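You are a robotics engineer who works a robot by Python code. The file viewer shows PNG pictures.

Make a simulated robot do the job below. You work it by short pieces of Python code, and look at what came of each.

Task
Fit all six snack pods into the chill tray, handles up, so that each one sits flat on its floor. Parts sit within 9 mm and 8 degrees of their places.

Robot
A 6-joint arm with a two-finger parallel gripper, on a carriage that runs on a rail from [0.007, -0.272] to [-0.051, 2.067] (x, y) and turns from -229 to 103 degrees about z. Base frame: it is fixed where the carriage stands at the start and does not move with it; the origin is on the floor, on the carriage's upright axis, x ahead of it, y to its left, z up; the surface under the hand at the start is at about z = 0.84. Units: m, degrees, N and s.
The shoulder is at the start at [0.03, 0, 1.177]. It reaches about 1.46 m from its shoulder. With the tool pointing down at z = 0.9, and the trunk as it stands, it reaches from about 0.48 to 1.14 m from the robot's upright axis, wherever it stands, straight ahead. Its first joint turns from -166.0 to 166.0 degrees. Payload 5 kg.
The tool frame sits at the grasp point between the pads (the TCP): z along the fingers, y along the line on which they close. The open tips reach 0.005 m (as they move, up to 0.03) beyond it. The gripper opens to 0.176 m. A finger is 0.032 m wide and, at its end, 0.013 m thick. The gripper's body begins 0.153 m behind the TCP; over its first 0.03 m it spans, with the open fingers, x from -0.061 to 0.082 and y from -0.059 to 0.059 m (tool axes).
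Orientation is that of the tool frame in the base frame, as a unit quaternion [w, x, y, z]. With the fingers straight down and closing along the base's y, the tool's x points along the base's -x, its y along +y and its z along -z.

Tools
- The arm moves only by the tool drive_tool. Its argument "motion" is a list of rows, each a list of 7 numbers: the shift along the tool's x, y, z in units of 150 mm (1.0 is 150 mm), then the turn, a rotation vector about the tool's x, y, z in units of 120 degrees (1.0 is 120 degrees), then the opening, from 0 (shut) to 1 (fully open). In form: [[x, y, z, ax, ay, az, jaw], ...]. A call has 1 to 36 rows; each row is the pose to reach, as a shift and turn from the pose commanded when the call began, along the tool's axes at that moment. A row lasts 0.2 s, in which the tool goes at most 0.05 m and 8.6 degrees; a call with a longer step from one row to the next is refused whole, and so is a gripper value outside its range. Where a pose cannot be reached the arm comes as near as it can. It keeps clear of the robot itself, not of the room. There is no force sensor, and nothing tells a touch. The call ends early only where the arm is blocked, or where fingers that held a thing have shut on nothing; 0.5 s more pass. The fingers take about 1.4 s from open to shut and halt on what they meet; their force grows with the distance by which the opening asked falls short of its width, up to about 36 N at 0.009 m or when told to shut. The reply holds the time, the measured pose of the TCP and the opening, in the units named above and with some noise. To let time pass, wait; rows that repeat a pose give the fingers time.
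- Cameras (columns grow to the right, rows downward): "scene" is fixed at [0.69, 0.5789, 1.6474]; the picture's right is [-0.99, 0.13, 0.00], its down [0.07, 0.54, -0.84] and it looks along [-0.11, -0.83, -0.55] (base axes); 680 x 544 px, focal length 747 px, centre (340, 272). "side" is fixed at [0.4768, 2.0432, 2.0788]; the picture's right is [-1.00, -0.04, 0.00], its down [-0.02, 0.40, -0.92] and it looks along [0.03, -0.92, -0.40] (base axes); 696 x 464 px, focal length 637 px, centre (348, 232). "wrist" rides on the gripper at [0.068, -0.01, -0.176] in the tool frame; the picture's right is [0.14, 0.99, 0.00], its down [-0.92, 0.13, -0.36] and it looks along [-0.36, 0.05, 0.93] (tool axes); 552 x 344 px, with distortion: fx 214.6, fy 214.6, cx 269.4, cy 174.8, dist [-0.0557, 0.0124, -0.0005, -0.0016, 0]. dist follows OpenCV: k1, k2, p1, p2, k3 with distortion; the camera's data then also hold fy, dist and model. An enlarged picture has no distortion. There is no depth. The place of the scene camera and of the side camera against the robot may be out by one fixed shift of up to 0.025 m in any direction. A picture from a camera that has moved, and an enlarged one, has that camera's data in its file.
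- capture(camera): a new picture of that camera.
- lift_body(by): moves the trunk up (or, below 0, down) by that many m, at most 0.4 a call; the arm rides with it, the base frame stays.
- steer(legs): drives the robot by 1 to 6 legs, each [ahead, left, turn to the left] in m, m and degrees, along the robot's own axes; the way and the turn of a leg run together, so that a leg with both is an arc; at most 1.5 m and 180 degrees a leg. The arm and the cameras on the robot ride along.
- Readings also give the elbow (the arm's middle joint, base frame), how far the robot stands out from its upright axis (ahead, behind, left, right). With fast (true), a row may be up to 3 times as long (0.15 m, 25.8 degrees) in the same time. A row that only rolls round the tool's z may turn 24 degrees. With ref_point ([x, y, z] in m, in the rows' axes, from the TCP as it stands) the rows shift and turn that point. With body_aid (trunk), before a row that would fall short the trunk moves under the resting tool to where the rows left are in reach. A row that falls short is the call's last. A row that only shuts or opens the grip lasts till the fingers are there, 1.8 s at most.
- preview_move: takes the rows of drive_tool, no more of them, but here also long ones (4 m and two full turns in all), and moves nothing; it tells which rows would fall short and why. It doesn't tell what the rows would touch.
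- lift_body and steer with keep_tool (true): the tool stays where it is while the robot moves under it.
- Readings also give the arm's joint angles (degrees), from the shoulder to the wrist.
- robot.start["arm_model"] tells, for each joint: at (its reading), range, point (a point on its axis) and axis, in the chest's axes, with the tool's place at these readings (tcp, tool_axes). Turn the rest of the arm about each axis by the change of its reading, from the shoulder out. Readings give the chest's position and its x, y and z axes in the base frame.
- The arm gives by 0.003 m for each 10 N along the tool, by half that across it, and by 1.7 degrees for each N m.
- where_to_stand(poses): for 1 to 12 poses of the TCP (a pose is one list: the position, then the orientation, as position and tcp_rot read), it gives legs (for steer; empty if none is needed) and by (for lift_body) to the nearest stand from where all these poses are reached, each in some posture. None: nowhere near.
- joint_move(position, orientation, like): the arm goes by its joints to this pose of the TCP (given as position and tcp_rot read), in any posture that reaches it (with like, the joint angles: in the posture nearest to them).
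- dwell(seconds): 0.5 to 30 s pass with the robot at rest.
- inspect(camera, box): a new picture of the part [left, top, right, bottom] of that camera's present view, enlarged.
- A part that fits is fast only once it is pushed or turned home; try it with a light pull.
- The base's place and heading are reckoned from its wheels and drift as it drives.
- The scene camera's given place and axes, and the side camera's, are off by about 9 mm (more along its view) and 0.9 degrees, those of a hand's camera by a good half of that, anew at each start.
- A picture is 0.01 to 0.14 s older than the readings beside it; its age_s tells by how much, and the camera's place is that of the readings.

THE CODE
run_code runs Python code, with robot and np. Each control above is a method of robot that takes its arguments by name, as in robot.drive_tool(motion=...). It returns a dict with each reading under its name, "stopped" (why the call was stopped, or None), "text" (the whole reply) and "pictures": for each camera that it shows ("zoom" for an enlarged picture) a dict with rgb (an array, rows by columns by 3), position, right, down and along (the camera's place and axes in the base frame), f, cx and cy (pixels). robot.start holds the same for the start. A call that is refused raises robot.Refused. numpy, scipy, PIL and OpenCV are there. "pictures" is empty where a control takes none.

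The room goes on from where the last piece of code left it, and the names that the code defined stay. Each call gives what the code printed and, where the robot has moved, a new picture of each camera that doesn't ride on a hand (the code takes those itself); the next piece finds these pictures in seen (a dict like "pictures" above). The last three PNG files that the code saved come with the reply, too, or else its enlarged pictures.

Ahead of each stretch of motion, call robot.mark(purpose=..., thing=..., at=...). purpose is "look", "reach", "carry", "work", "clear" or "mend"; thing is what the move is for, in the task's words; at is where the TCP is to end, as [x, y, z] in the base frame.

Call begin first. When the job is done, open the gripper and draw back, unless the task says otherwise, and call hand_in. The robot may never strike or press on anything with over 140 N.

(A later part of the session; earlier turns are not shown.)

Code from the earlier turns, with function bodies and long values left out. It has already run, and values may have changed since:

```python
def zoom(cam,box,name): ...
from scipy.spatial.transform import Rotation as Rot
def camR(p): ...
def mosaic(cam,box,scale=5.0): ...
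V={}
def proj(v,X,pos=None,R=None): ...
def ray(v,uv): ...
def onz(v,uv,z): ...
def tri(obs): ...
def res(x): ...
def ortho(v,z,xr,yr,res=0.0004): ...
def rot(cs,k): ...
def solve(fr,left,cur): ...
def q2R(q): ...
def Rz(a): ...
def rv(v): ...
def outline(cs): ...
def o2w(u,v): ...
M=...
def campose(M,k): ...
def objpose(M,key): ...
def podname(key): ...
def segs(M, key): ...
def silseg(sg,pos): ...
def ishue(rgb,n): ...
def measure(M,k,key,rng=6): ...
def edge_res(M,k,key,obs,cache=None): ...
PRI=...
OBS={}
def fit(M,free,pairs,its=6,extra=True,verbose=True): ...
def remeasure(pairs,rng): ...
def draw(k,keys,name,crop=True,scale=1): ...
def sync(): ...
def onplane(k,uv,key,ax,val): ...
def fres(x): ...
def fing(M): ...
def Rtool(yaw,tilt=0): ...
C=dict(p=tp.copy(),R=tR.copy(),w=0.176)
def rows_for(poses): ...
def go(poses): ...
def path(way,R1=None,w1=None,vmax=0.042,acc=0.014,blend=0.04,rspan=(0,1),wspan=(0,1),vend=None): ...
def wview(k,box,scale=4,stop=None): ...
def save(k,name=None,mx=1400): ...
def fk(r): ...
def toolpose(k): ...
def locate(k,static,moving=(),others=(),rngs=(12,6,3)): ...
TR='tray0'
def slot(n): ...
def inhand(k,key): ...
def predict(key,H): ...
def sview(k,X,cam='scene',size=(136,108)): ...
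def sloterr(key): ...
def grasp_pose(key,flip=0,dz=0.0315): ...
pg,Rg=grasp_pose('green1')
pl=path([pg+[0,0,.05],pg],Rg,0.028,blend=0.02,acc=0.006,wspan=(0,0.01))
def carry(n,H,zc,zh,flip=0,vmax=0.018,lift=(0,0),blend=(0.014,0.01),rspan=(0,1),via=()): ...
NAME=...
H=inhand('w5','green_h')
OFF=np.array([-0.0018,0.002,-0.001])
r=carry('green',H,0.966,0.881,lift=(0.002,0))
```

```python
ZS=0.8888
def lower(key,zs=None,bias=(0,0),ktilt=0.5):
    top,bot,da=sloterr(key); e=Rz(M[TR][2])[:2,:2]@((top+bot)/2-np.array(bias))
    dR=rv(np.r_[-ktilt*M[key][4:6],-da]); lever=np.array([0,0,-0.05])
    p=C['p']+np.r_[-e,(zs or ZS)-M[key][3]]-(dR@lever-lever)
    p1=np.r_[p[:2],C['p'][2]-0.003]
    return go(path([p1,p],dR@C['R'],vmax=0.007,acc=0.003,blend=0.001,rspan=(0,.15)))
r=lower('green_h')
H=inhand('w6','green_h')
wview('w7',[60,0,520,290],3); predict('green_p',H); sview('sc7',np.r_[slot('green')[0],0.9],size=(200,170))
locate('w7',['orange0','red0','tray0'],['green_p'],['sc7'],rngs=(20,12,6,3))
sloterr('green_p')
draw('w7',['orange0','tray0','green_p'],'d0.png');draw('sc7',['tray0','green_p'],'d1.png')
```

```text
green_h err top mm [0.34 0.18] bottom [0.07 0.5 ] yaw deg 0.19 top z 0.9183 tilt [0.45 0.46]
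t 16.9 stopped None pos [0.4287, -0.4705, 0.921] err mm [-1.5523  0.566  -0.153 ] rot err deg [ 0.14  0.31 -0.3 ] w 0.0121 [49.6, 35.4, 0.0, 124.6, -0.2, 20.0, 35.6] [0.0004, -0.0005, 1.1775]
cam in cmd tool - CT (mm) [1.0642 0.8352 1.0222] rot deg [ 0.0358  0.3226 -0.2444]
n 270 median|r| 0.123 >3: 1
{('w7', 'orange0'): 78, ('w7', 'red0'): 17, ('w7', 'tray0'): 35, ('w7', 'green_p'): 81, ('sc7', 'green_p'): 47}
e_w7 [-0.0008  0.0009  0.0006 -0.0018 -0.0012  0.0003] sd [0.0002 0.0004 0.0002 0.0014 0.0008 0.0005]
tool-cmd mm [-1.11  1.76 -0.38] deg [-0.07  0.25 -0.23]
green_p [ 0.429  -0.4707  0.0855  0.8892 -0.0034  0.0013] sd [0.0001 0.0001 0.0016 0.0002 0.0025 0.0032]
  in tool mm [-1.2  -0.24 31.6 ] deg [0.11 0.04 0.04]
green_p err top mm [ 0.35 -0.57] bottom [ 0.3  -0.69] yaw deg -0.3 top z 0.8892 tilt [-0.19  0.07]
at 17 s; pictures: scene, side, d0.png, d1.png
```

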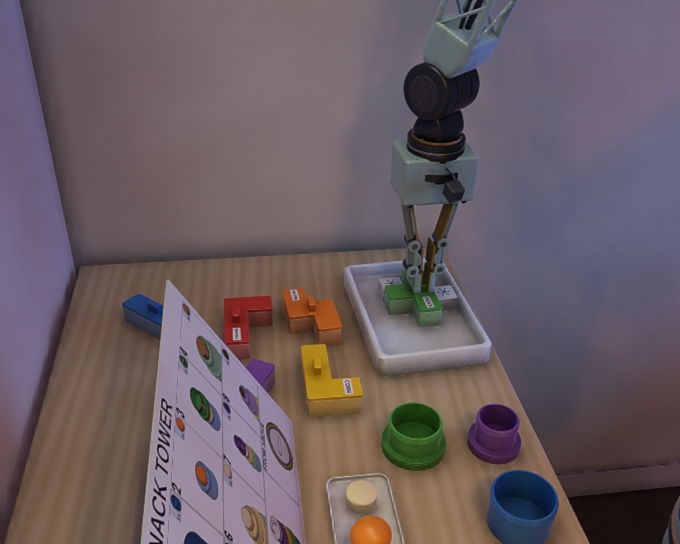

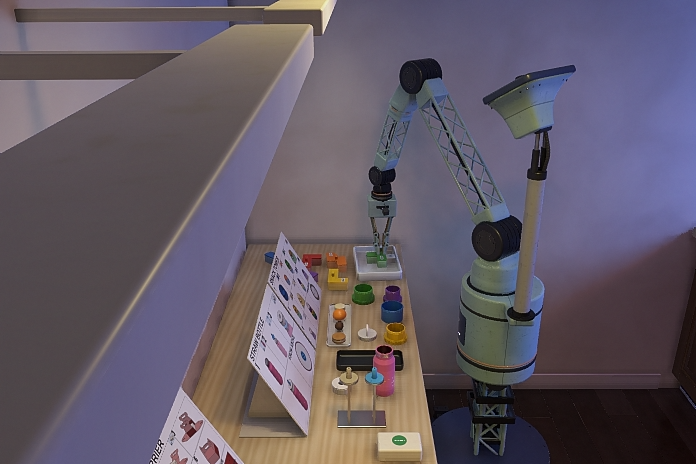

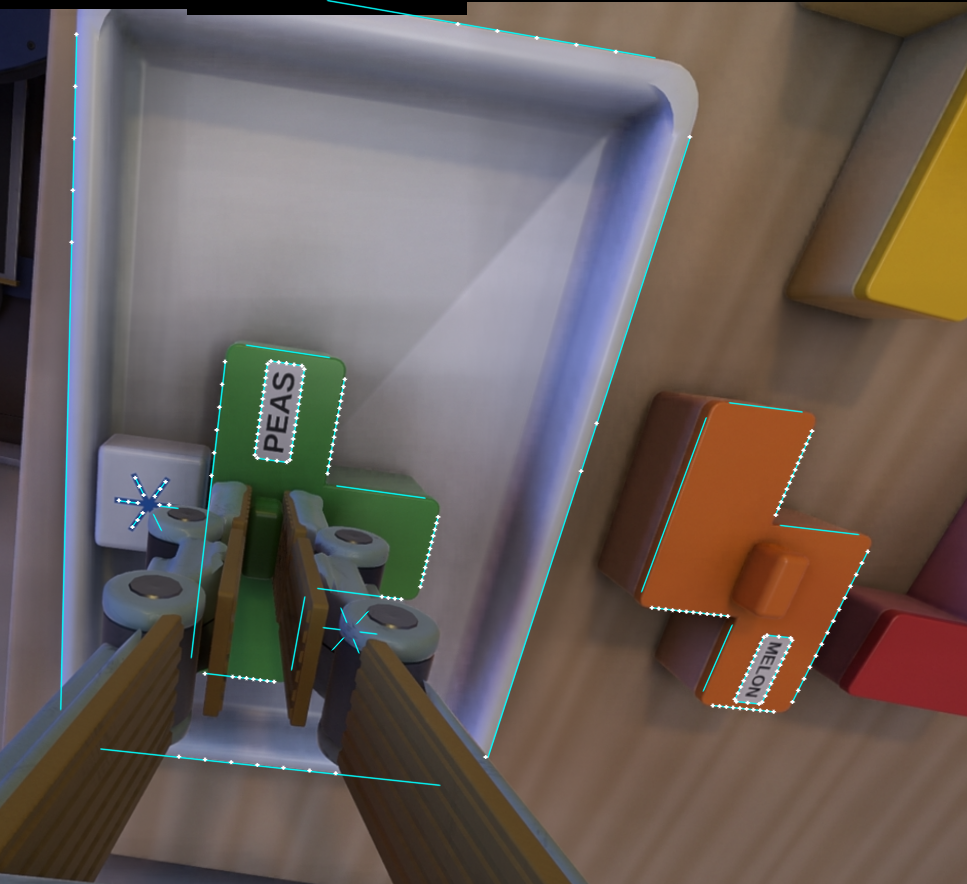

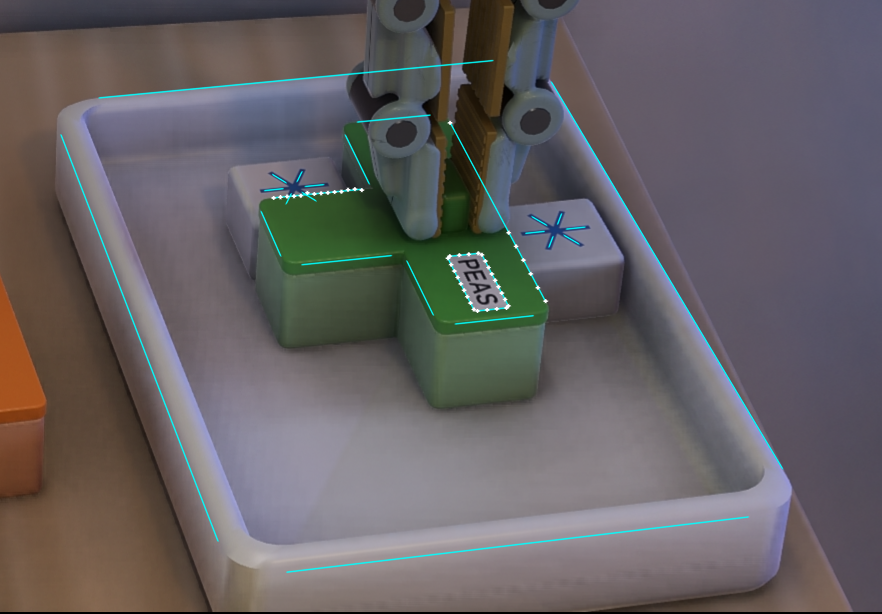

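```python
OFF=np.array([-0.0015,0.002,-0.0009])
def next_pod(prev,n,flip=0,zc=0.962,wopen=0.028,hover=0,grip=True,dx=0.0,rspan=(0,1)):
    pg,Rg=grasp_pose(n+'0',flip); pg=pg+Rg@[dx,0,0]+[0,0,hover]
    robot.mark(purpose='clear',thing=NAME[prev],at=[float(C['p'][0]),float(C['p'][1]),float(C['p'][2]+0.024)])
    w0=0.024; C['w']=w0
    pl=[(C['p'],C['R'],w0)]+path([C['p']+[0,0,.024]],acc=0.012)
    r=go(pl)
    if r['stopped']: return r
    robot.mark(purpose='reach',thing=NAME[n],at=[float(pg[0]),float(pg[1]),float(pg[2]-hover)])
    d=pg-C['p']; d[2]=0; d/=np.linalg.norm(d)
    pl=path([np.r_[C['p'][:2],zc]+d*0.02,[*pg[:2],zc],pg],Rg,wopen,blend=[0.012,0.022],vmax=0.03,acc=0.008,rspan=rspan); print(len(pl),pg)
    if grip: pl.append((pg,Rg,0.0))
    return go(pl)
r=next_pod('green','orange')
def after_grip(i,n,static):
    k='w%d'%i; wview(k,[40,0,500,290],3); M[n+'_g']=np.r_[M[n+'0'],M['zt'],0,0]; V['sc%d'%i]=mosaic('scene',[215,225,510,415],5)
    locate(k,static,[n+'_g'],['sc%d'%i]); draw(k,static+[n+'_g'],'d0.png'); return inhand(k,n+'_g')
def placed(n,views):
    key=n+'_s'
    if key not in M: M[key]=M[n+'_p'][:4].copy()
    Pm=[(k,key) for k in views]; PRI[key]=(M[key].copy(),np.array([.003,.003,.03,.003]))
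    for rng in (8,4,3): remeasure(Pm,rng); sd=fit(M,[key],Pm,extra=False,verbose=False)
    print({p:sum(len(q) for _,q in OBS[p]) for p in Pm},sd[key]); sloterr(key)
H=after_grip(8,'orange',['red0','tray0','yellow0']); placed('green',['w8','sc8']); draw('sc8',['tray0','green_s','orange_g'],'d1.png')
```

```text
t 18.4 stopped None pos [0.4302, -0.4696, 0.9457] err mm [-0.0523  1.466   0.547 ] rot err deg [ 0.06  0.22 -0.14] w 0.024 [49.6, 33.3, 0.0, 124.1, -0.1, 22.4, 35.5] [0.0004, -0.0004, 1.1775]
14 [ 0.6245 -0.4512  0.9074]
t 22.2 stopped None pos [0.6241, -0.4506, 0.9066] err mm [-0.3827  0.6279 -0.7792] rot err deg [0.08 0.09 0.19] w 0.012 [37.1, 42.6, 0.0, 107.5, 0.0, 30.0, 46.5] [0.0003, -0.0004, 1.1775]
cam in cmd tool - CT (mm) [ 0.3733 -1.7493  1.4792] rot deg [0.0868 0.1928 0.2168]
n 198 median|r| 0.169 >3: 0
{('w8', 'red0'): 75, ('w8', 'tray0'): 43, ('w8', 'yellow0'): 6, ('w8', 'orange_g'): 33, ('sc8', 'orange_g'): 29}
e_w8 [ 0.0005  0.0023  0.0005 -0.0043 -0.0011 -0.001 ] sd [0.0002 0.0004 0.0001 0.0015 0.0005 0.0003]
tool-cmd mm [-1.48  2.05 -0.78] deg [-0.16  0.13  0.16]
orange_g [ 0.6226 -0.4494  0.1066  0.8751  0.0097 -0.0052] sd [0.0001 0.0004 0.0015 0.0002 0.0082 0.0059]
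  in tool mm [-0.14 -0.34 31.48] deg [ 0.66 -0.5  -0.18]
{('w8', 'green_s'): 80, ('sc8', 'green_s'): 66} [0.0001 0.0001 0.001  0.0001]
green_s err top mm [ 0.1  -0.68] bottom [ 0.1  -0.68] yaw deg -0.24 top z 0.8887 tilt []
at 22 s; pictures: scene, side, d0.png, d1.png
```

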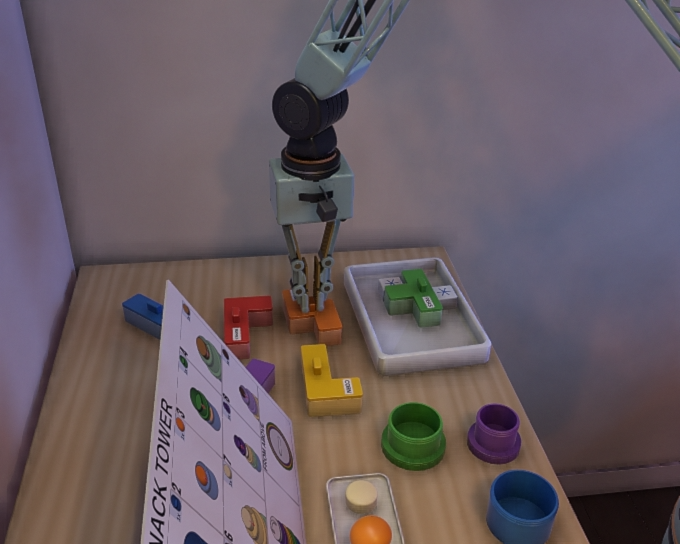

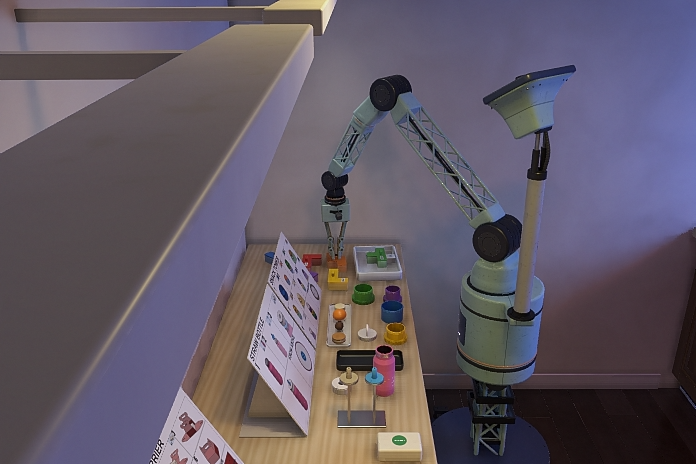

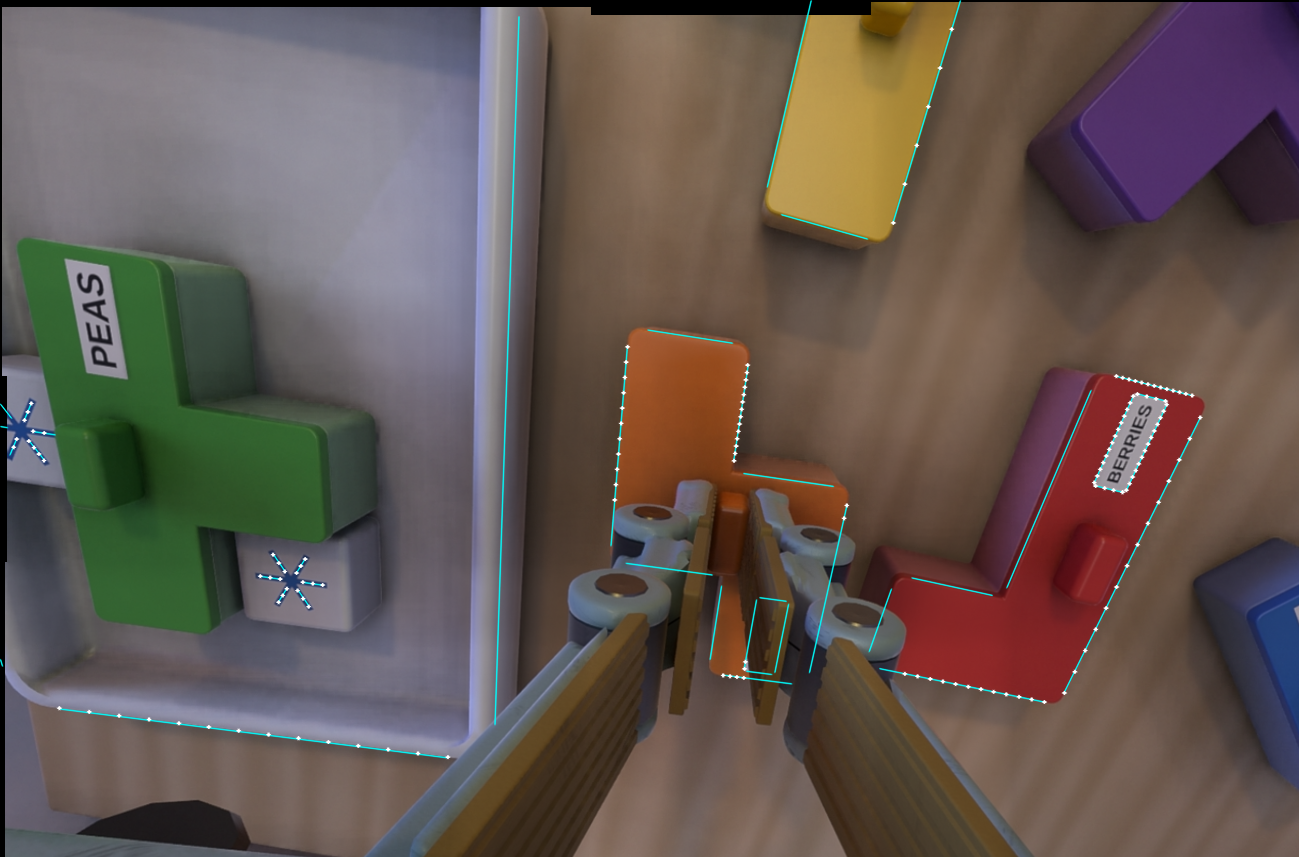

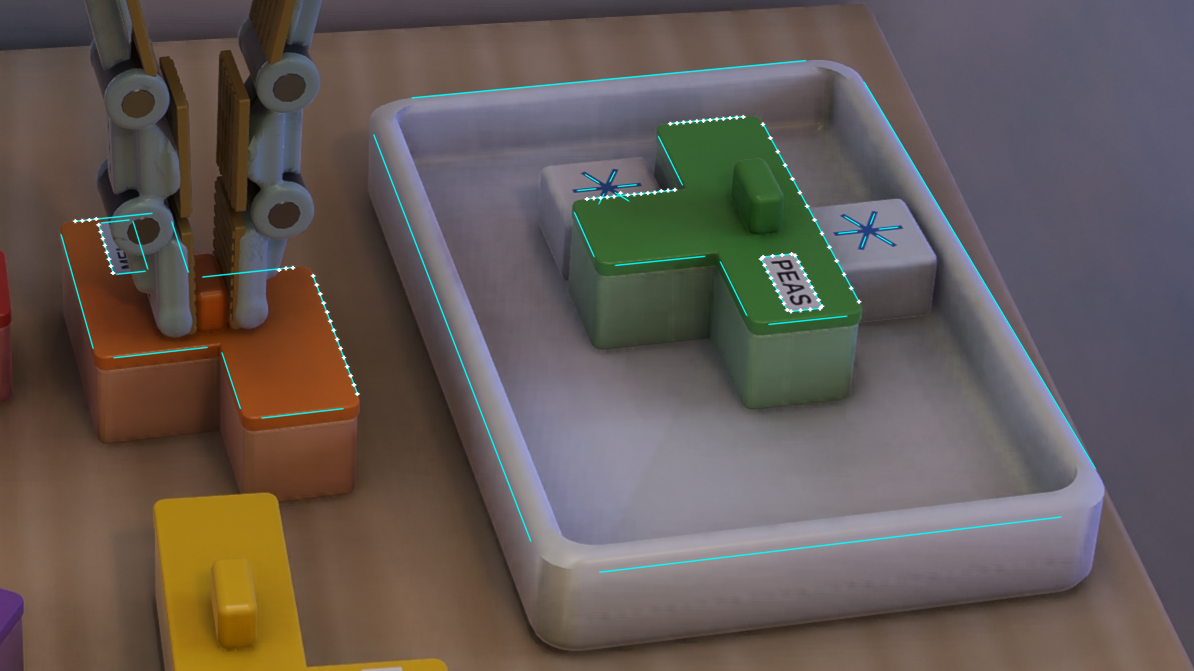

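```python
ZS=0.8886
M['orange_g']=M['orange0'].copy(); locate('w8',['red0','tray0','yellow0'],['orange_g'],['sc8']); H=inhand('w8','orange_g')
def after_grip(i,n,static):
    k='w%d'%i; wview(k,[40,0,500,290],3); M[n+'_g']=M[n+'0'].copy(); V['sc%d'%i]=mosaic('scene',[215,225,510,415],5)
    locate(k,static,[n+'_g'],['sc%d'%i]); draw(k,static+[n+'_g'],'d0.png'); return inhand(k,n+'_g')
def held(i,key,static,H):
    k='w%d'%i; ks='sc%d'%i; wview(k,[60,0,520,290],3); V[ks]=mosaic('scene',[310,205,510,385],5)
    locate(k,static,rngs=(16,10,6,3))
    t,R=toolpose(k); o=t+R@H[0]; Ro=R@H[1]; a=np.arctan2(Ro[1,0],Ro[0,0]); w_=Rot.from_matrix(Ro@Rz(-a)).as_rotvec()
    M[key]=np.array([o[0],o[1],a,o[2],w_[0],w_[1]]); print('by hand pose:',end=' '); sloterr(key)
    PRI[key]=(M[key].copy(),np.array([.001,.001,.01,.001,.003,.003])); Pm=[(k,key),(ks,key)]
    for rng in (10,5,3): remeasure(Pm,rng); sd=fit(M,[key],Pm,extra=False,verbose=rng==3)
    print({p:sum(len(q) for _,q in OBS[p]) for p in Pm},sd[key]); sloterr(key)
    draw(k,[s_ for s_ in static if not s_.endswith('0') or s_=='tray0']+[key],'d0.png'); draw(ks,['tray0',key],'d1.png')
r=carry('orange',H,0.976,0.892)
if not r['stopped']: held(9,'orange_h',['red0','tray0','yellow0','green_s'],H)
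```

```text
n 196 median|r| 0.188 >3: 0
{('w8', 'red0'): 75, ('w8', 'tray0'): 43, ('w8', 'yellow0'): 6, ('w8', 'orange_g'): 34, ('sc8', 'orange_g'): 29}
e_w8 [ 0.0005  0.0023  0.0006 -0.0039 -0.0012 -0.001 ] sd [0.0002 0.0004 0.0001 0.0015 0.0005 0.0003]
tool-cmd mm [-1.5   2.03 -0.78] deg [-0.14  0.12  0.16]
orange_g [ 0.6226 -0.4492  0.1073] sd [0.0001 0.0001 0.0012]
  in tool mm [ 0.14 -0.32 31.62] deg [ 0.12 -0.14 -0.14]
18 [ 0.4437 -0.387   0.9615]
t 26.2 stopped None pos [0.4432, -0.3849, 0.9623] err mm [-0.4843  2.0692  0.782 ] rot err deg [0.39 0.26 0.09] w 0.012 [43.1, 29.6, 0.0, 129.7, 0.1, 21.1, 41.5] [0.0002, -0.0004, 1.1775]
cam in cmd tool - CT (mm) [-1.0189  0.1098 -1.082 ] rot deg [ 0.2263  0.463  -0.0981]
n 204 median|r| 0.165 >3: 0
{('w9', 'red0'): 51, ('w9', 'tray0'): 44, ('w9', 'yellow0'): 73, ('w9', 'green_s'): 30}
e_w9 [ 0.      0.0025 -0.0002 -0.0014 -0.0011  0.0004] sd [0.0002 0.0004 0.0001 0.0011 0.0005 0.0005]
tool-cmd mm [-1.09  1.92  0.63] deg [ 0.15  0.4  -0.08]
by hand pose: orange_h err top mm [ 0.19 -0.01] bottom [0.03 0.19] yaw deg -0.08 top z 0.9305 tilt [0.28 0.27]
n 72 median|r| 0.207 >3: 0
{('w9', 'orange_h'): 33, ('sc9', 'orange_h'): 33} [0.0001 0.0002 0.0013 0.0001 0.0024 0.0023]
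orange_h err top mm [ 0.26 -0.38] bottom [ 0.1  -0.13] yaw deg -0.01 top z 0.9302 tilt [0.37 0.29]
at 26 s; pictures: scene, side, d0.png, d1.png
```

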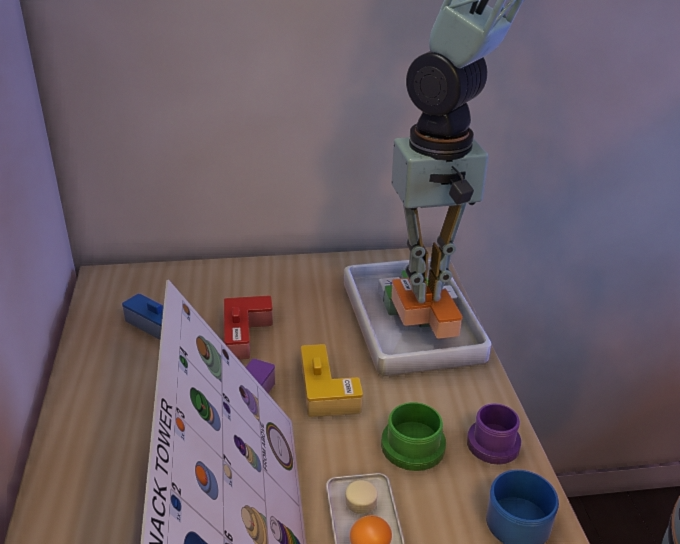

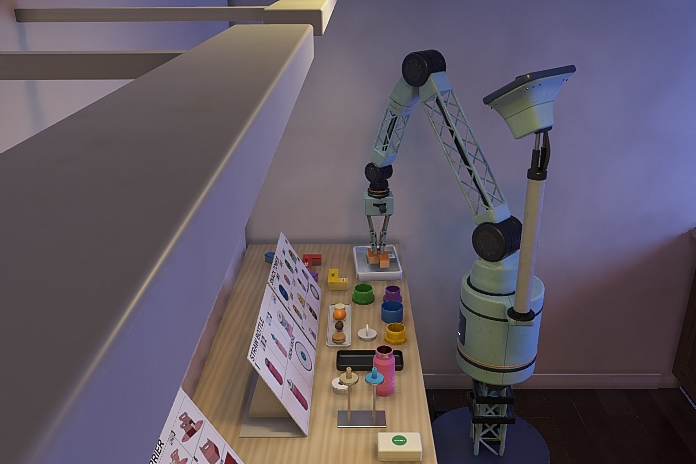

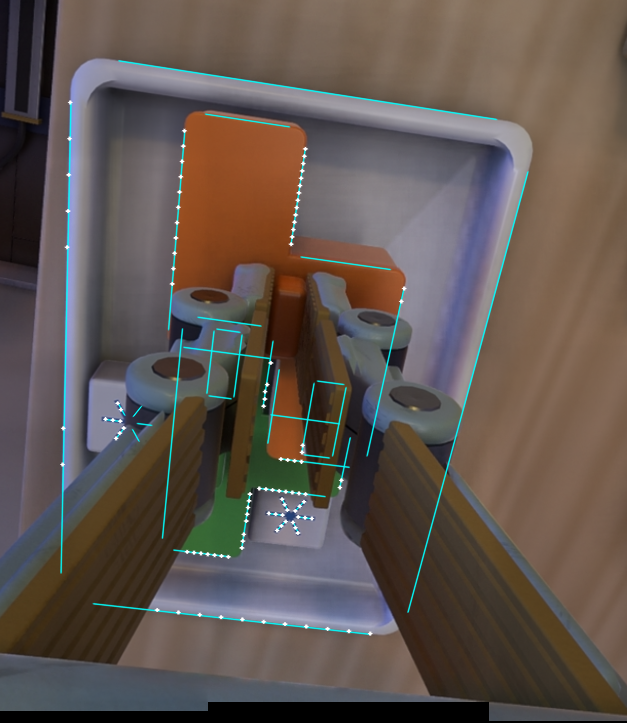

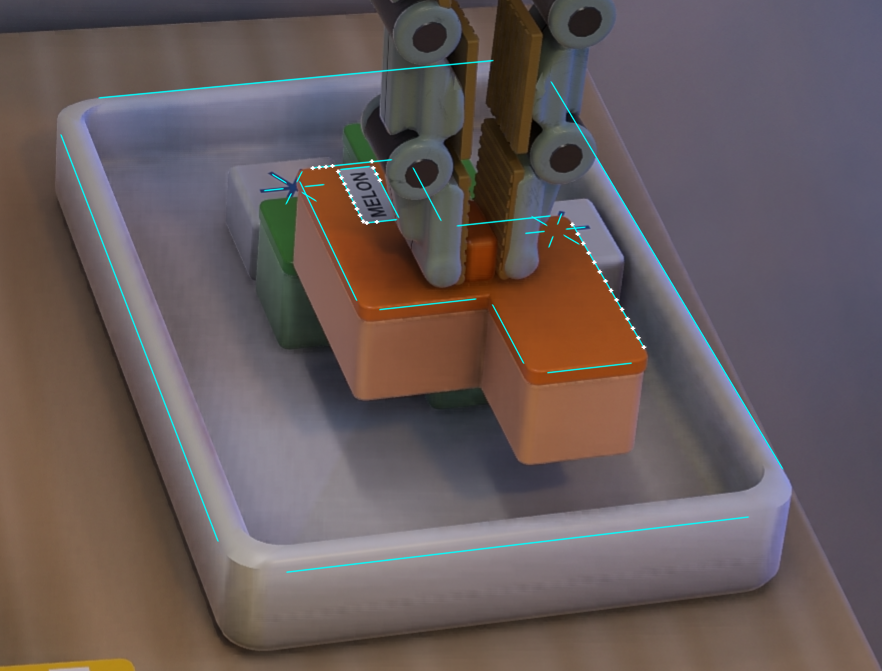

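```python
r=lower('orange_h',zs=0.8888,ktilt=0.2)
held(10,'orange_p',['red0','tray0','yellow0','green_s'],H)
```

```text
orange_h err top mm [ 0.26 -0.38] bottom [ 0.1  -0.13] yaw deg -0.01 top z 0.9302 tilt [0.37 0.29]
t 28.7 stopped None pos [0.4416, -0.3854, 0.9213] err mm [-1.8291  1.2646  1.1958] rot err deg [ 0.15  0.14 -0.09] w 0.012 [43.1, 33.4, 0.0, 131.1, 0.0, 15.7, 41.5] [0.0003, -0.0002, 1.1776]
cam in cmd tool - CT (mm) [ 0.5738 -1.0966  0.3995] rot deg [0.1174 0.1444 0.0682]
n 194 median|r| 0.167 >3: 0
{('w10', 'red0'): 55, ('w10', 'tray0'): 27, ('w10', 'yellow0'): 76, ('w10', 'green_s'): 30}
e_w10 [-0.0006  0.0016  0.001  -0.0022  0.0006 -0.0022] sd [0.0001 0.0003 0.0001 0.0009 0.0004 0.0005]
tool-cmd mm [-2.41  2.01  0.52] deg [-0.01  0.18 -0.06]
by hand pose: orange_p err top mm [-1.21  0.38] bottom [-1.2   0.41] yaw deg -0.04 top z 0.889 tilt [ 0.05 -0.01]
n 72 median|r| 0.227 >3: 0
{('w10', 'orange_p'): 33, ('sc10', 'orange_p'): 33} [0.0001 0.0002 0.0014 0.0001 0.0024 0.0024]
orange_p err top mm [-1.16  0.02] bottom [-1.11  0.03] yaw deg 0.09 top z 0.8889 tilt [ 0.01 -0.06]
at 29 s; pictures: scene, side, d0.png, d1.png
```

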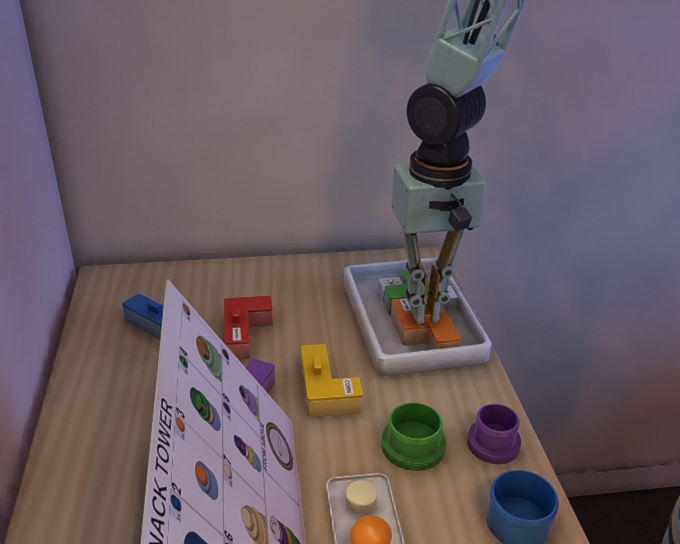

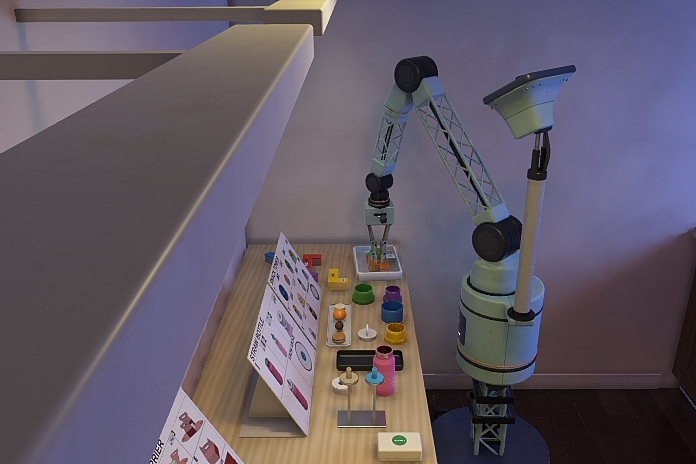

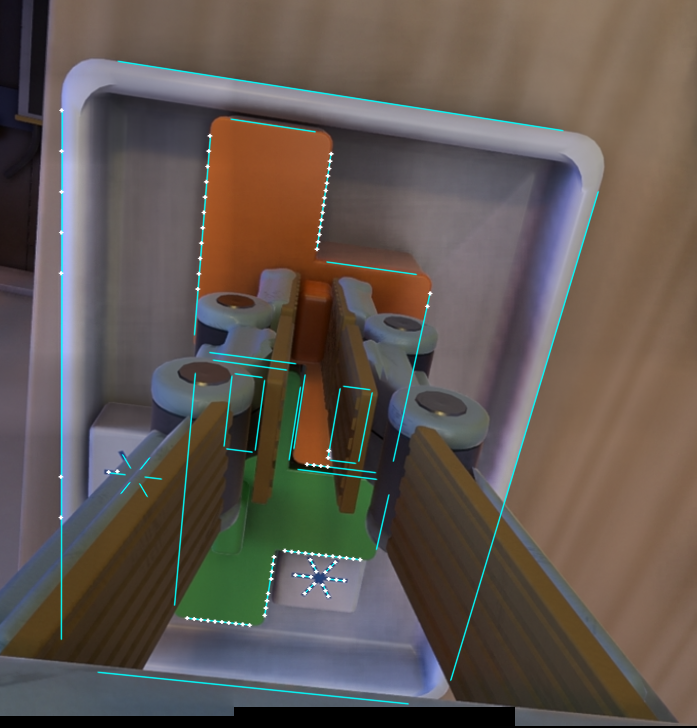

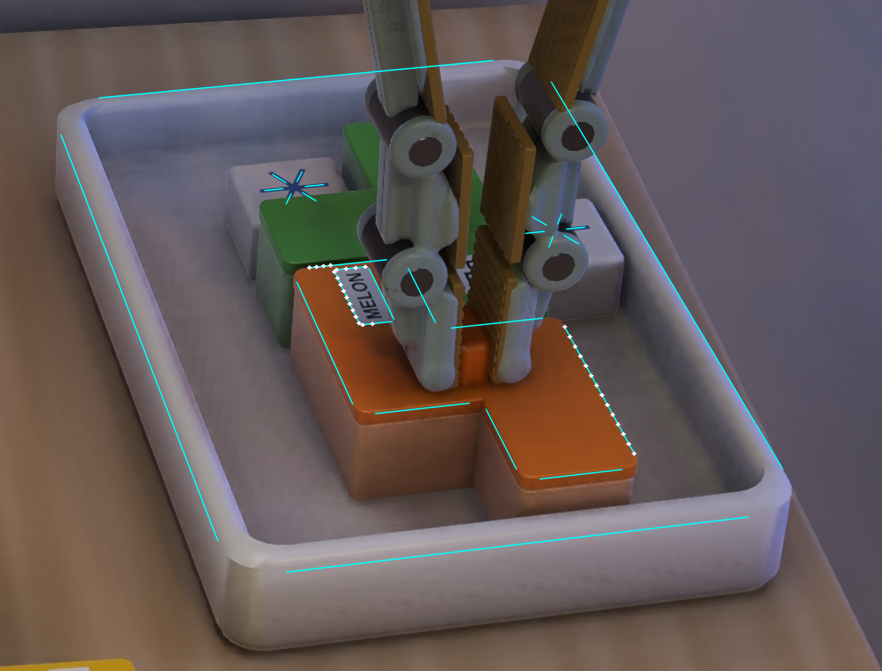

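```python
def next_pod(prev,n,flip=0,zc=0.962,wopen=0.028,hover=0,grip=True,dx=0.0,rspan=(0,1),nudge=None):
    pg,Rg=grasp_pose(n+'0',flip); pg=pg+Rg@[dx,0,0]+[0,0,hover]
    robot.mark(purpose='clear',thing=NAME[prev],at=[float(C['p'][0]),float(C['p'][1]),float(C['p'][2]+0.024)])
    w0=0.024; p0=C['p'].copy(); pl=[]
    if nudge is not None: p0=p0+nudge; pl=[(p0,C['R'],0.0)]*2
    pl+=[(p0,C['R'],w0)]+[(p0+[0,0,z_],C['R'],w0) for z_ in (.005,.017,.024)]
    r=go(pl)
    if r['stopped']: return r
    robot.mark(purpose='reach',thing=NAME[n],at=[float(pg[0]),float(pg[1]),float(pg[2]-hover)])
    d=pg-C['p']; d[2]=0; d/=np.linalg.norm(d)
    pl=path([np.r_[C['p'][:2],zc]+d*0.02,[*pg[:2],zc],pg],Rg,wopen,blend=[0.012,0.022],vmax=0.03,acc=0.008,rspan=rspan); print(len(pl),pg)
    if grip: pl.append((pg,Rg,0.0))
    return go(pl)
r=next_pod('orange','red',nudge=np.array([0.0008,0,0]))
H=after_grip(11,'red',['tray0','yellow0','blue0','purple0','green_s']); placed('orange',['w11','sc11']); placed('green',['w11','sc11']); draw('sc11',['tray0','green_s','orange_s','red_g'],'d1.png')
```

```text
t 30.5 stopped None pos [0.4433, -0.3856, 0.9447] err mm [-0.9291  1.0646  0.5958] rot err deg [ 0.15  0.14 -0.01] w 0.024 [43.0, 31.2, 0.0, 130.6, -0.2, 18.4, 41.9] [0.0003, -0.0004, 1.1775]
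19 [ 0.7507 -0.4308  0.9074]
t 35.4 stopped None pos [0.7488, -0.431, 0.9055] err mm [-1.9385 -0.1709 -1.8792] rot err deg [0.08 0.08 0.24] w 0.0119 [30.9, 47.8, 0.0, 93.7, 0.1, 38.6, 57.4] [0.0003, -0.0004, 1.1775]
cam in cmd tool - CT (mm) [ 0.5985 -0.3941  0.5792] rot deg [-0.0466  0.2303  0.2371]
n 230 median|r| 0.178 >3: 0
{('w11', 'tray0'): 6, ('w11', 'yellow0'): 7, ('w11', 'blue0'): 55, ('w11', 'purple0'): 42, ('w11', 'green_s'): 0, ('w11', 'red_g'): 55, ('sc11', 'red_g'): 56}
e_w11 [-0.0016  0.0011 -0.001  -0.0015 -0.0001 -0.0022] sd [0.0002 0.0003 0.0001 0.0013 0.0008 0.0004]
tool-cmd mm [-2.52  1.33 -1.42] deg [-0.13  0.22  0.11]
red_g [ 0.7479 -0.4288  0.029 ] sd [0.     0.0001 0.001 ]
  in tool mm [ 0.74 -0.22 30.98] deg [ 0.13 -0.23  0.17]
{('w11', 'orange_s'): 0, ('sc11', 'orange_s'): 71} [0.0004 0.0016 0.0015 0.0011]
orange_s err top mm [-0.99 -0.08] bottom [-0.99 -0.08] yaw deg -0.03 top z 0.8888 tilt []
{('w11', 'green_s'): 0, ('sc11', 'green_s'): 64} [0.0004 0.0016 0.0017 0.0011]
green_s err top mm [-0.23 -1.7 ] bottom [-0.23 -1.7 ] yaw deg -0.19 top z 0.8879 tilt []
at 35 s; pictures: scene, side, d0.png, d1.png
```

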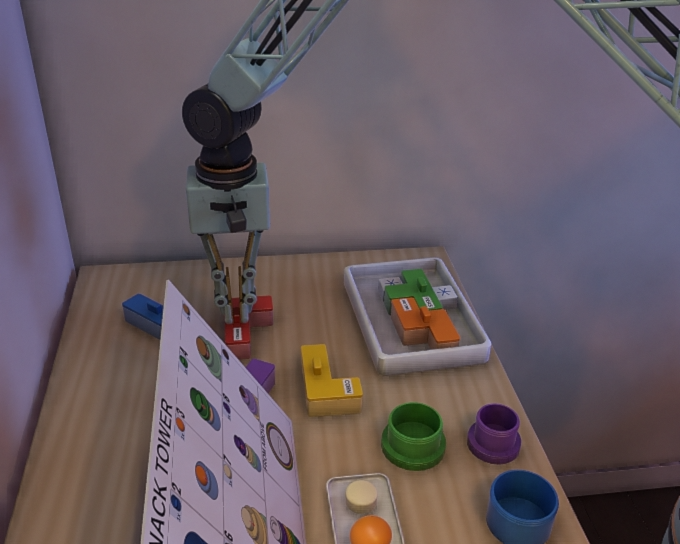

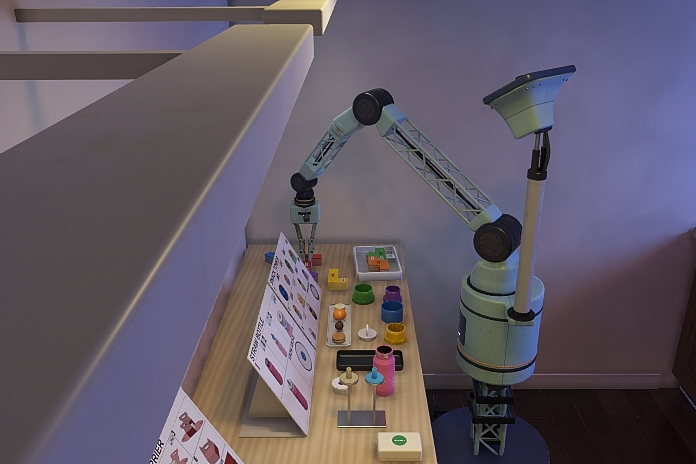

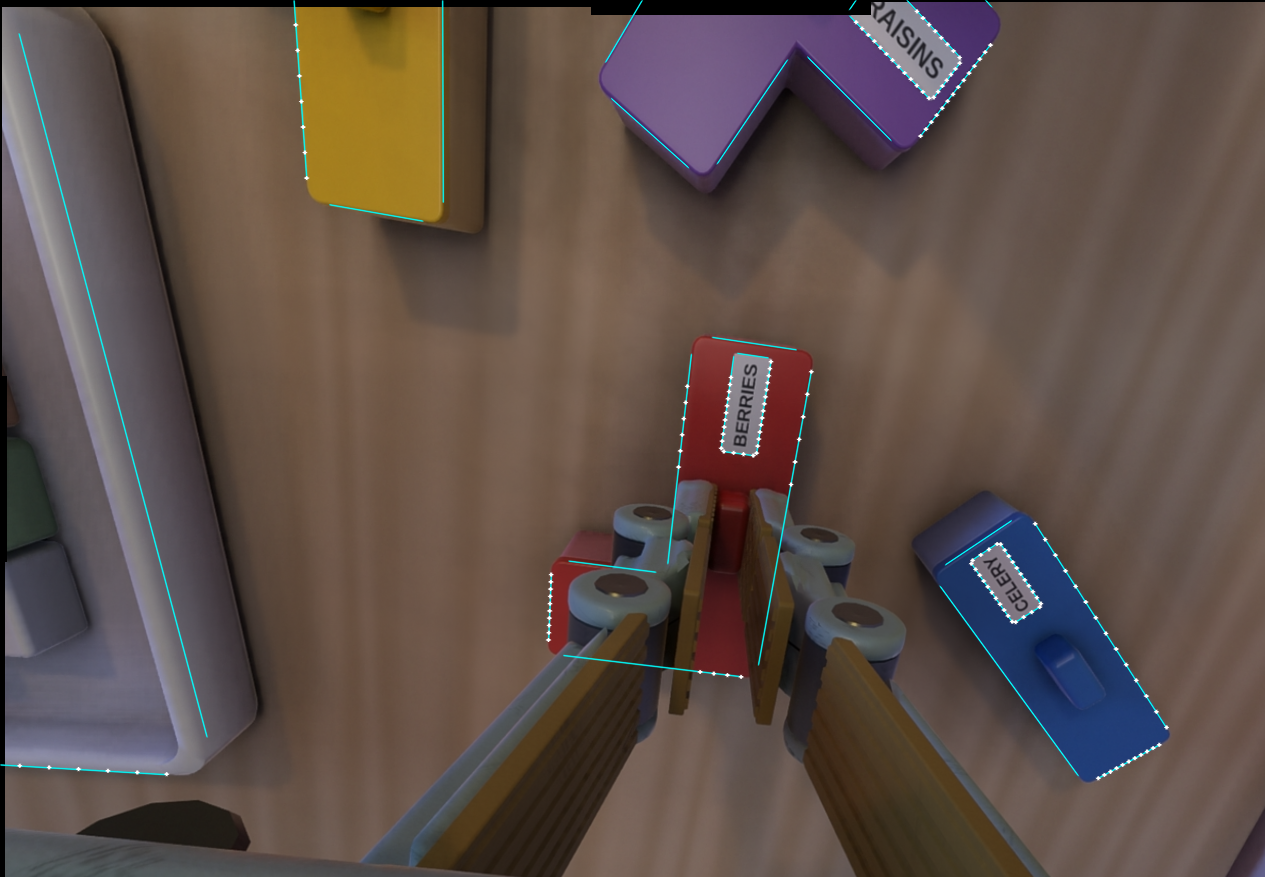

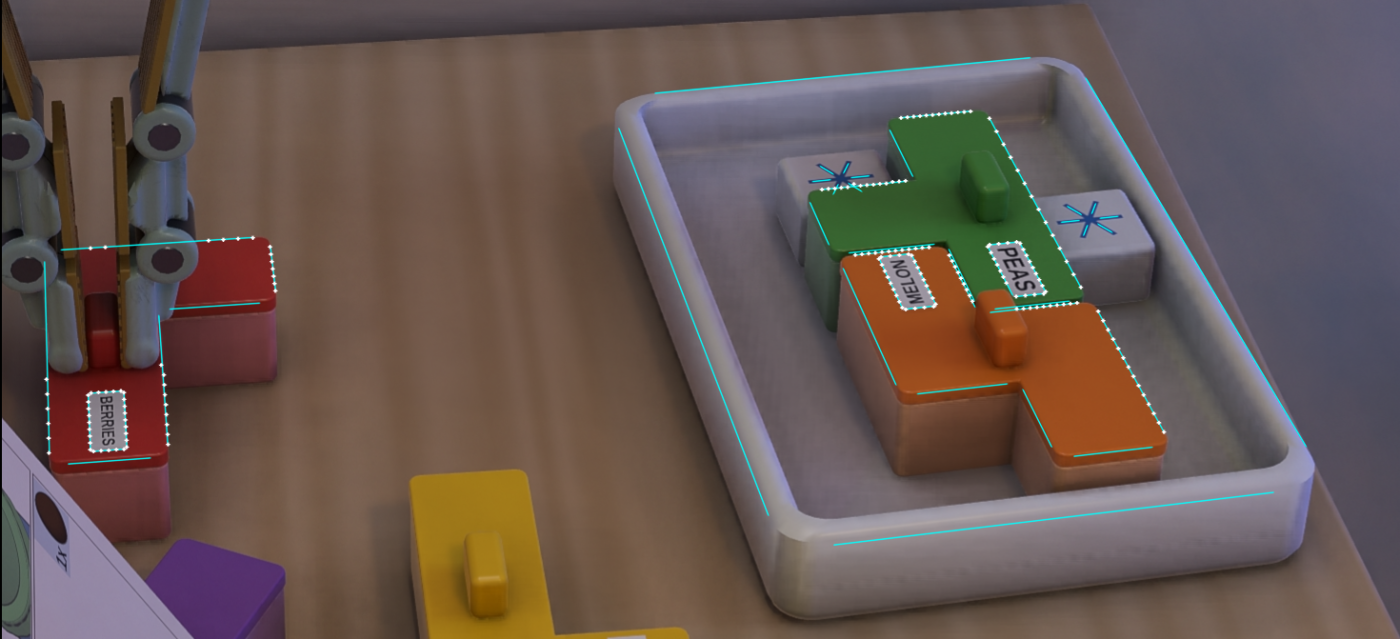

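```python
def placed(n,views,sz=0.00005):
    key=n+'_s'
    if key not in M: M[key]=M[n+'_p'][:4].copy()
    Pm=[(k,key) for k in views]; PRI[key]=(np.r_[M[key][:3],0.8887],np.array([.003,.003,.03,sz]))
    for rng in (8,4,3): remeasure(Pm,rng); sd=fit(M,[key],Pm,extra=False,verbose=False)
    print({p:sum(len(q) for _,q in OBS[p]) for p in Pm},sd[key]); sloterr(key)
placed('orange',['sc11']); placed('green',['sc11'])
OFF=np.array([-0.0015,0.002,-0.0003])
r=carry('red',H,0.976,0.892,vmax=0.02)
if not r['stopped']: held(12,'red_h',['tray0','yellow0','green_s','orange_s'],H)
```

```text
{('sc11', 'orange_s'): 71} [0.0001 0.0001 0.0013 0.    ]
orange_s err top mm [-1.06 -0.27] bottom [-1.06 -0.27] yaw deg -0.03 top z 0.8887 tilt []
{('sc11', 'green_s'): 64} [0.0001 0.0001 0.0017 0.    ]
green_s err top mm [ 0.18 -0.62] bottom [ 0.18 -0.62] yaw deg -0.18 top z 0.8887 tilt []
20 [ 0.5176 -0.507   0.9603]
t 40.3 stopped None pos [0.5158, -0.5048, 0.9595] err mm [-1.7678  2.1775 -0.7816] rot err deg [ 0.15  0.17 -0.24] w 0.0119 [46.1, 36.4, 0.0, 112.6, -0.2, 31.1, 39.3] [0.0003, -0.0004, 1.1775]
cam in cmd tool - CT (mm) [1.4871 0.3819 1.8816] rot deg [ 0.012   0.3254 -0.3477]
n 237 median|r| 0.208 >3: 0
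{('w12', 'tray0'): 56, ('w12', 'yellow0'): 5, ('w12', 'green_s'): 87, ('w12', 'orange_s'): 83}
e_w12 [-0.0015  0.0008  0.0001  0.0002 -0.0011 -0.0006] sd [0.0004 0.0005 0.0001 0.0019 0.0015 0.0007]
tool-cmd mm [-2.52  2.28 -1.86] deg [ 0.02  0.26 -0.38]
by hand pose: red_h err top mm [-1.13  0.39] bottom [-1.15  0.51] yaw deg -0.38 top z 0.9274 tilt [0.17 0.05]
n 79 median|r| 0.118 >3: 0
{('w12', 'red_h'): 33, ('sc12', 'red_h'): 40} [0.0001 0.0001 0.0014 0.0002 0.002  0.0028]
red_h err top mm [-1.15  0.42] bottom [-1.18  0.52] yaw deg -0.4 top z 0.9276 tilt [0.15 0.06]
at 40 s; pictures: scene, side, d0.png, d1.png
```

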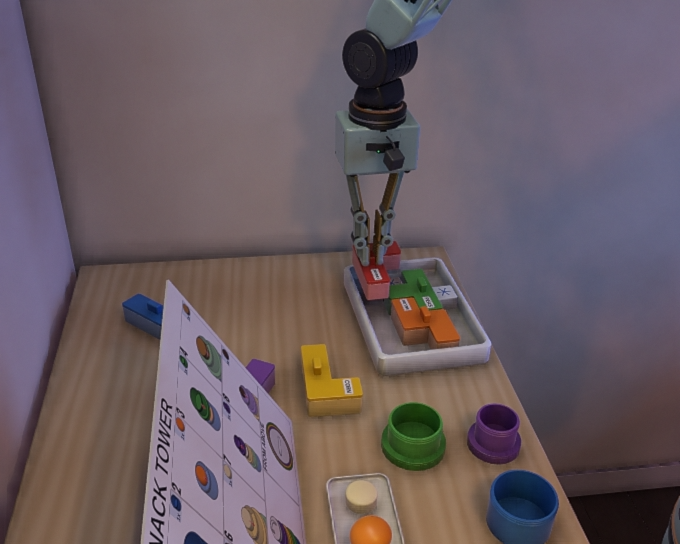

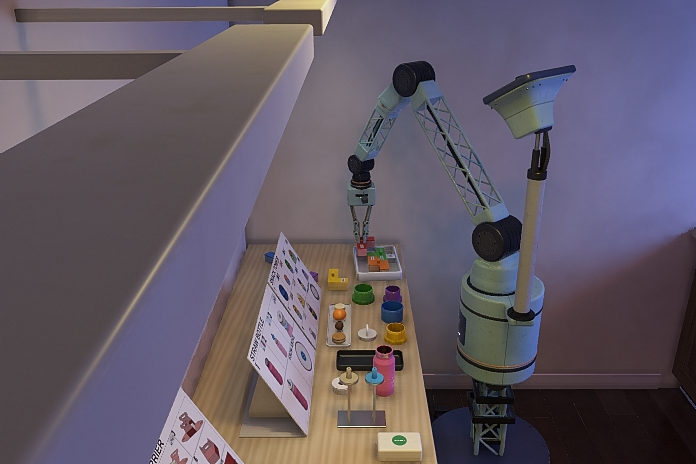

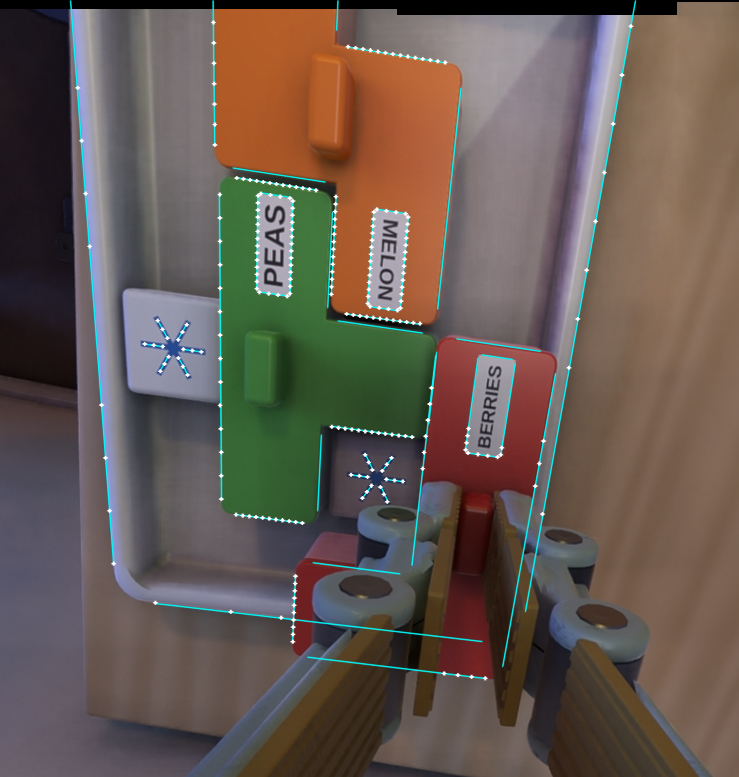

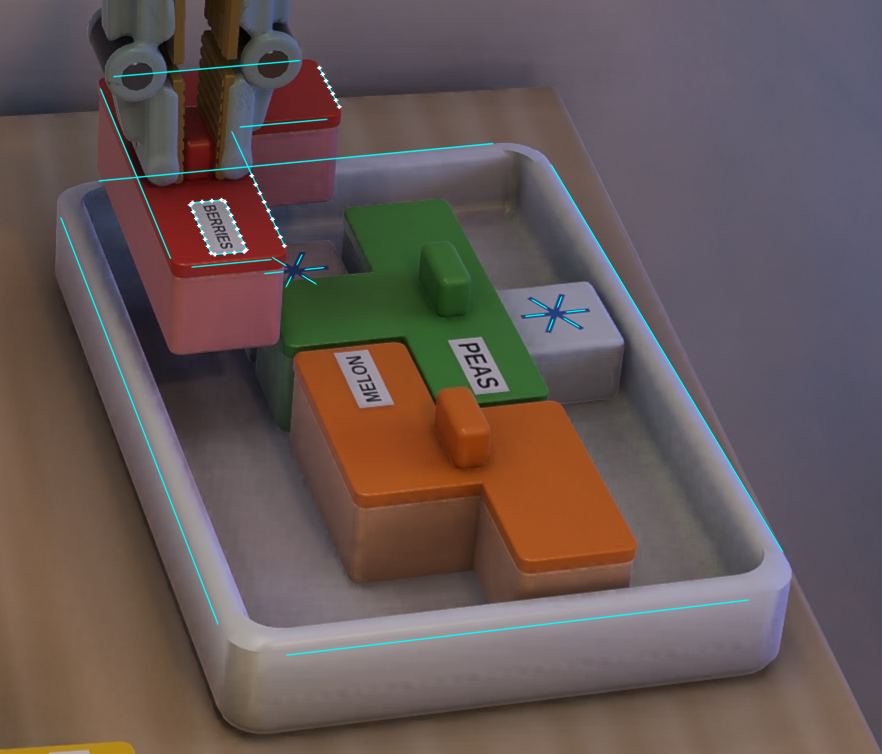

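```python
def lower(key,zs=None,bias=(0,0),ktilt=0.2,kyaw=0.7):
    top,bot,da=sloterr(key); e=Rz(M[TR][2])[:2,:2]@((top+bot)/2-np.array(bias))
    dR=rv(np.r_[-ktilt*M[key][4:6],-kyaw*da]); lever=np.array([0,0,-0.05])
    p=C['p']+np.r_[-e,(zs or ZS)-M[key][3]]-(dR@lever-lever)
    p1=np.r_[p[:2],C['p'][2]-0.0015]
    return go(path([p1,p],dR@C['R'],vmax=0.007,acc=0.003,blend=0.001,rspan=(0,.08)))
r=lower('red_h',zs=0.8882,bias=(-0.0001,0.0001))
held(13,'red_p',['tray0','green_s','orange_s'],H)
```

```text
red_h err top mm [-1.15  0.42] bottom [-1.18  0.52] yaw deg -0.4 top z 0.9276 tilt [0.15 0.06]
t 42.6 stopped None pos [0.5177, -0.5063, 0.9196] err mm [-0.9519  0.9233 -1.2751] rot err deg [0.19 0.02 0.05] w 0.0119 [46.0, 39.5, 0.0, 113.0, -0.2, 27.7, 38.8] [0.0003, -0.0004, 1.1775]
cam in cmd tool - CT (mm) [0.2815 0.7611 0.9377] rot deg [0.0937 0.4036 0.0148]
n 219 median|r| 0.2 >3: 0
{('w13', 'tray0'): 51, ('w13', 'green_s'): 92, ('w13', 'orange_s'): 70}
e_w13 [-0.0012  0.0009 -0.0001 -0.0003 -0.0015 -0.0026] sd [0.0004 0.0004 0.0002 0.0018 0.0019 0.0007]
tool-cmd mm [-1.62  1.4  -1.17] deg [ 0.08  0.32 -0.13]
by hand pose: red_p err top mm [ 0.72 -0.89] bottom [ 0.68 -0.76] yaw deg 0.15 top z 0.8887 tilt [0.2  0.09]
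n 80 median|r| 0.156 >3: 0
{('w13', 'red_p'): 34, ('sc13', 'red_p'): 40} [0.0001 0.0001 0.0014 0.0002 0.0021 0.0028]
red_p err top mm [ 0.7  -0.88] bottom [ 0.65 -0.77] yaw deg 0.1 top z 0.8889 tilt [0.17 0.1 ]
at 43 s; pictures: scene, side, d0.png, d1.png
```

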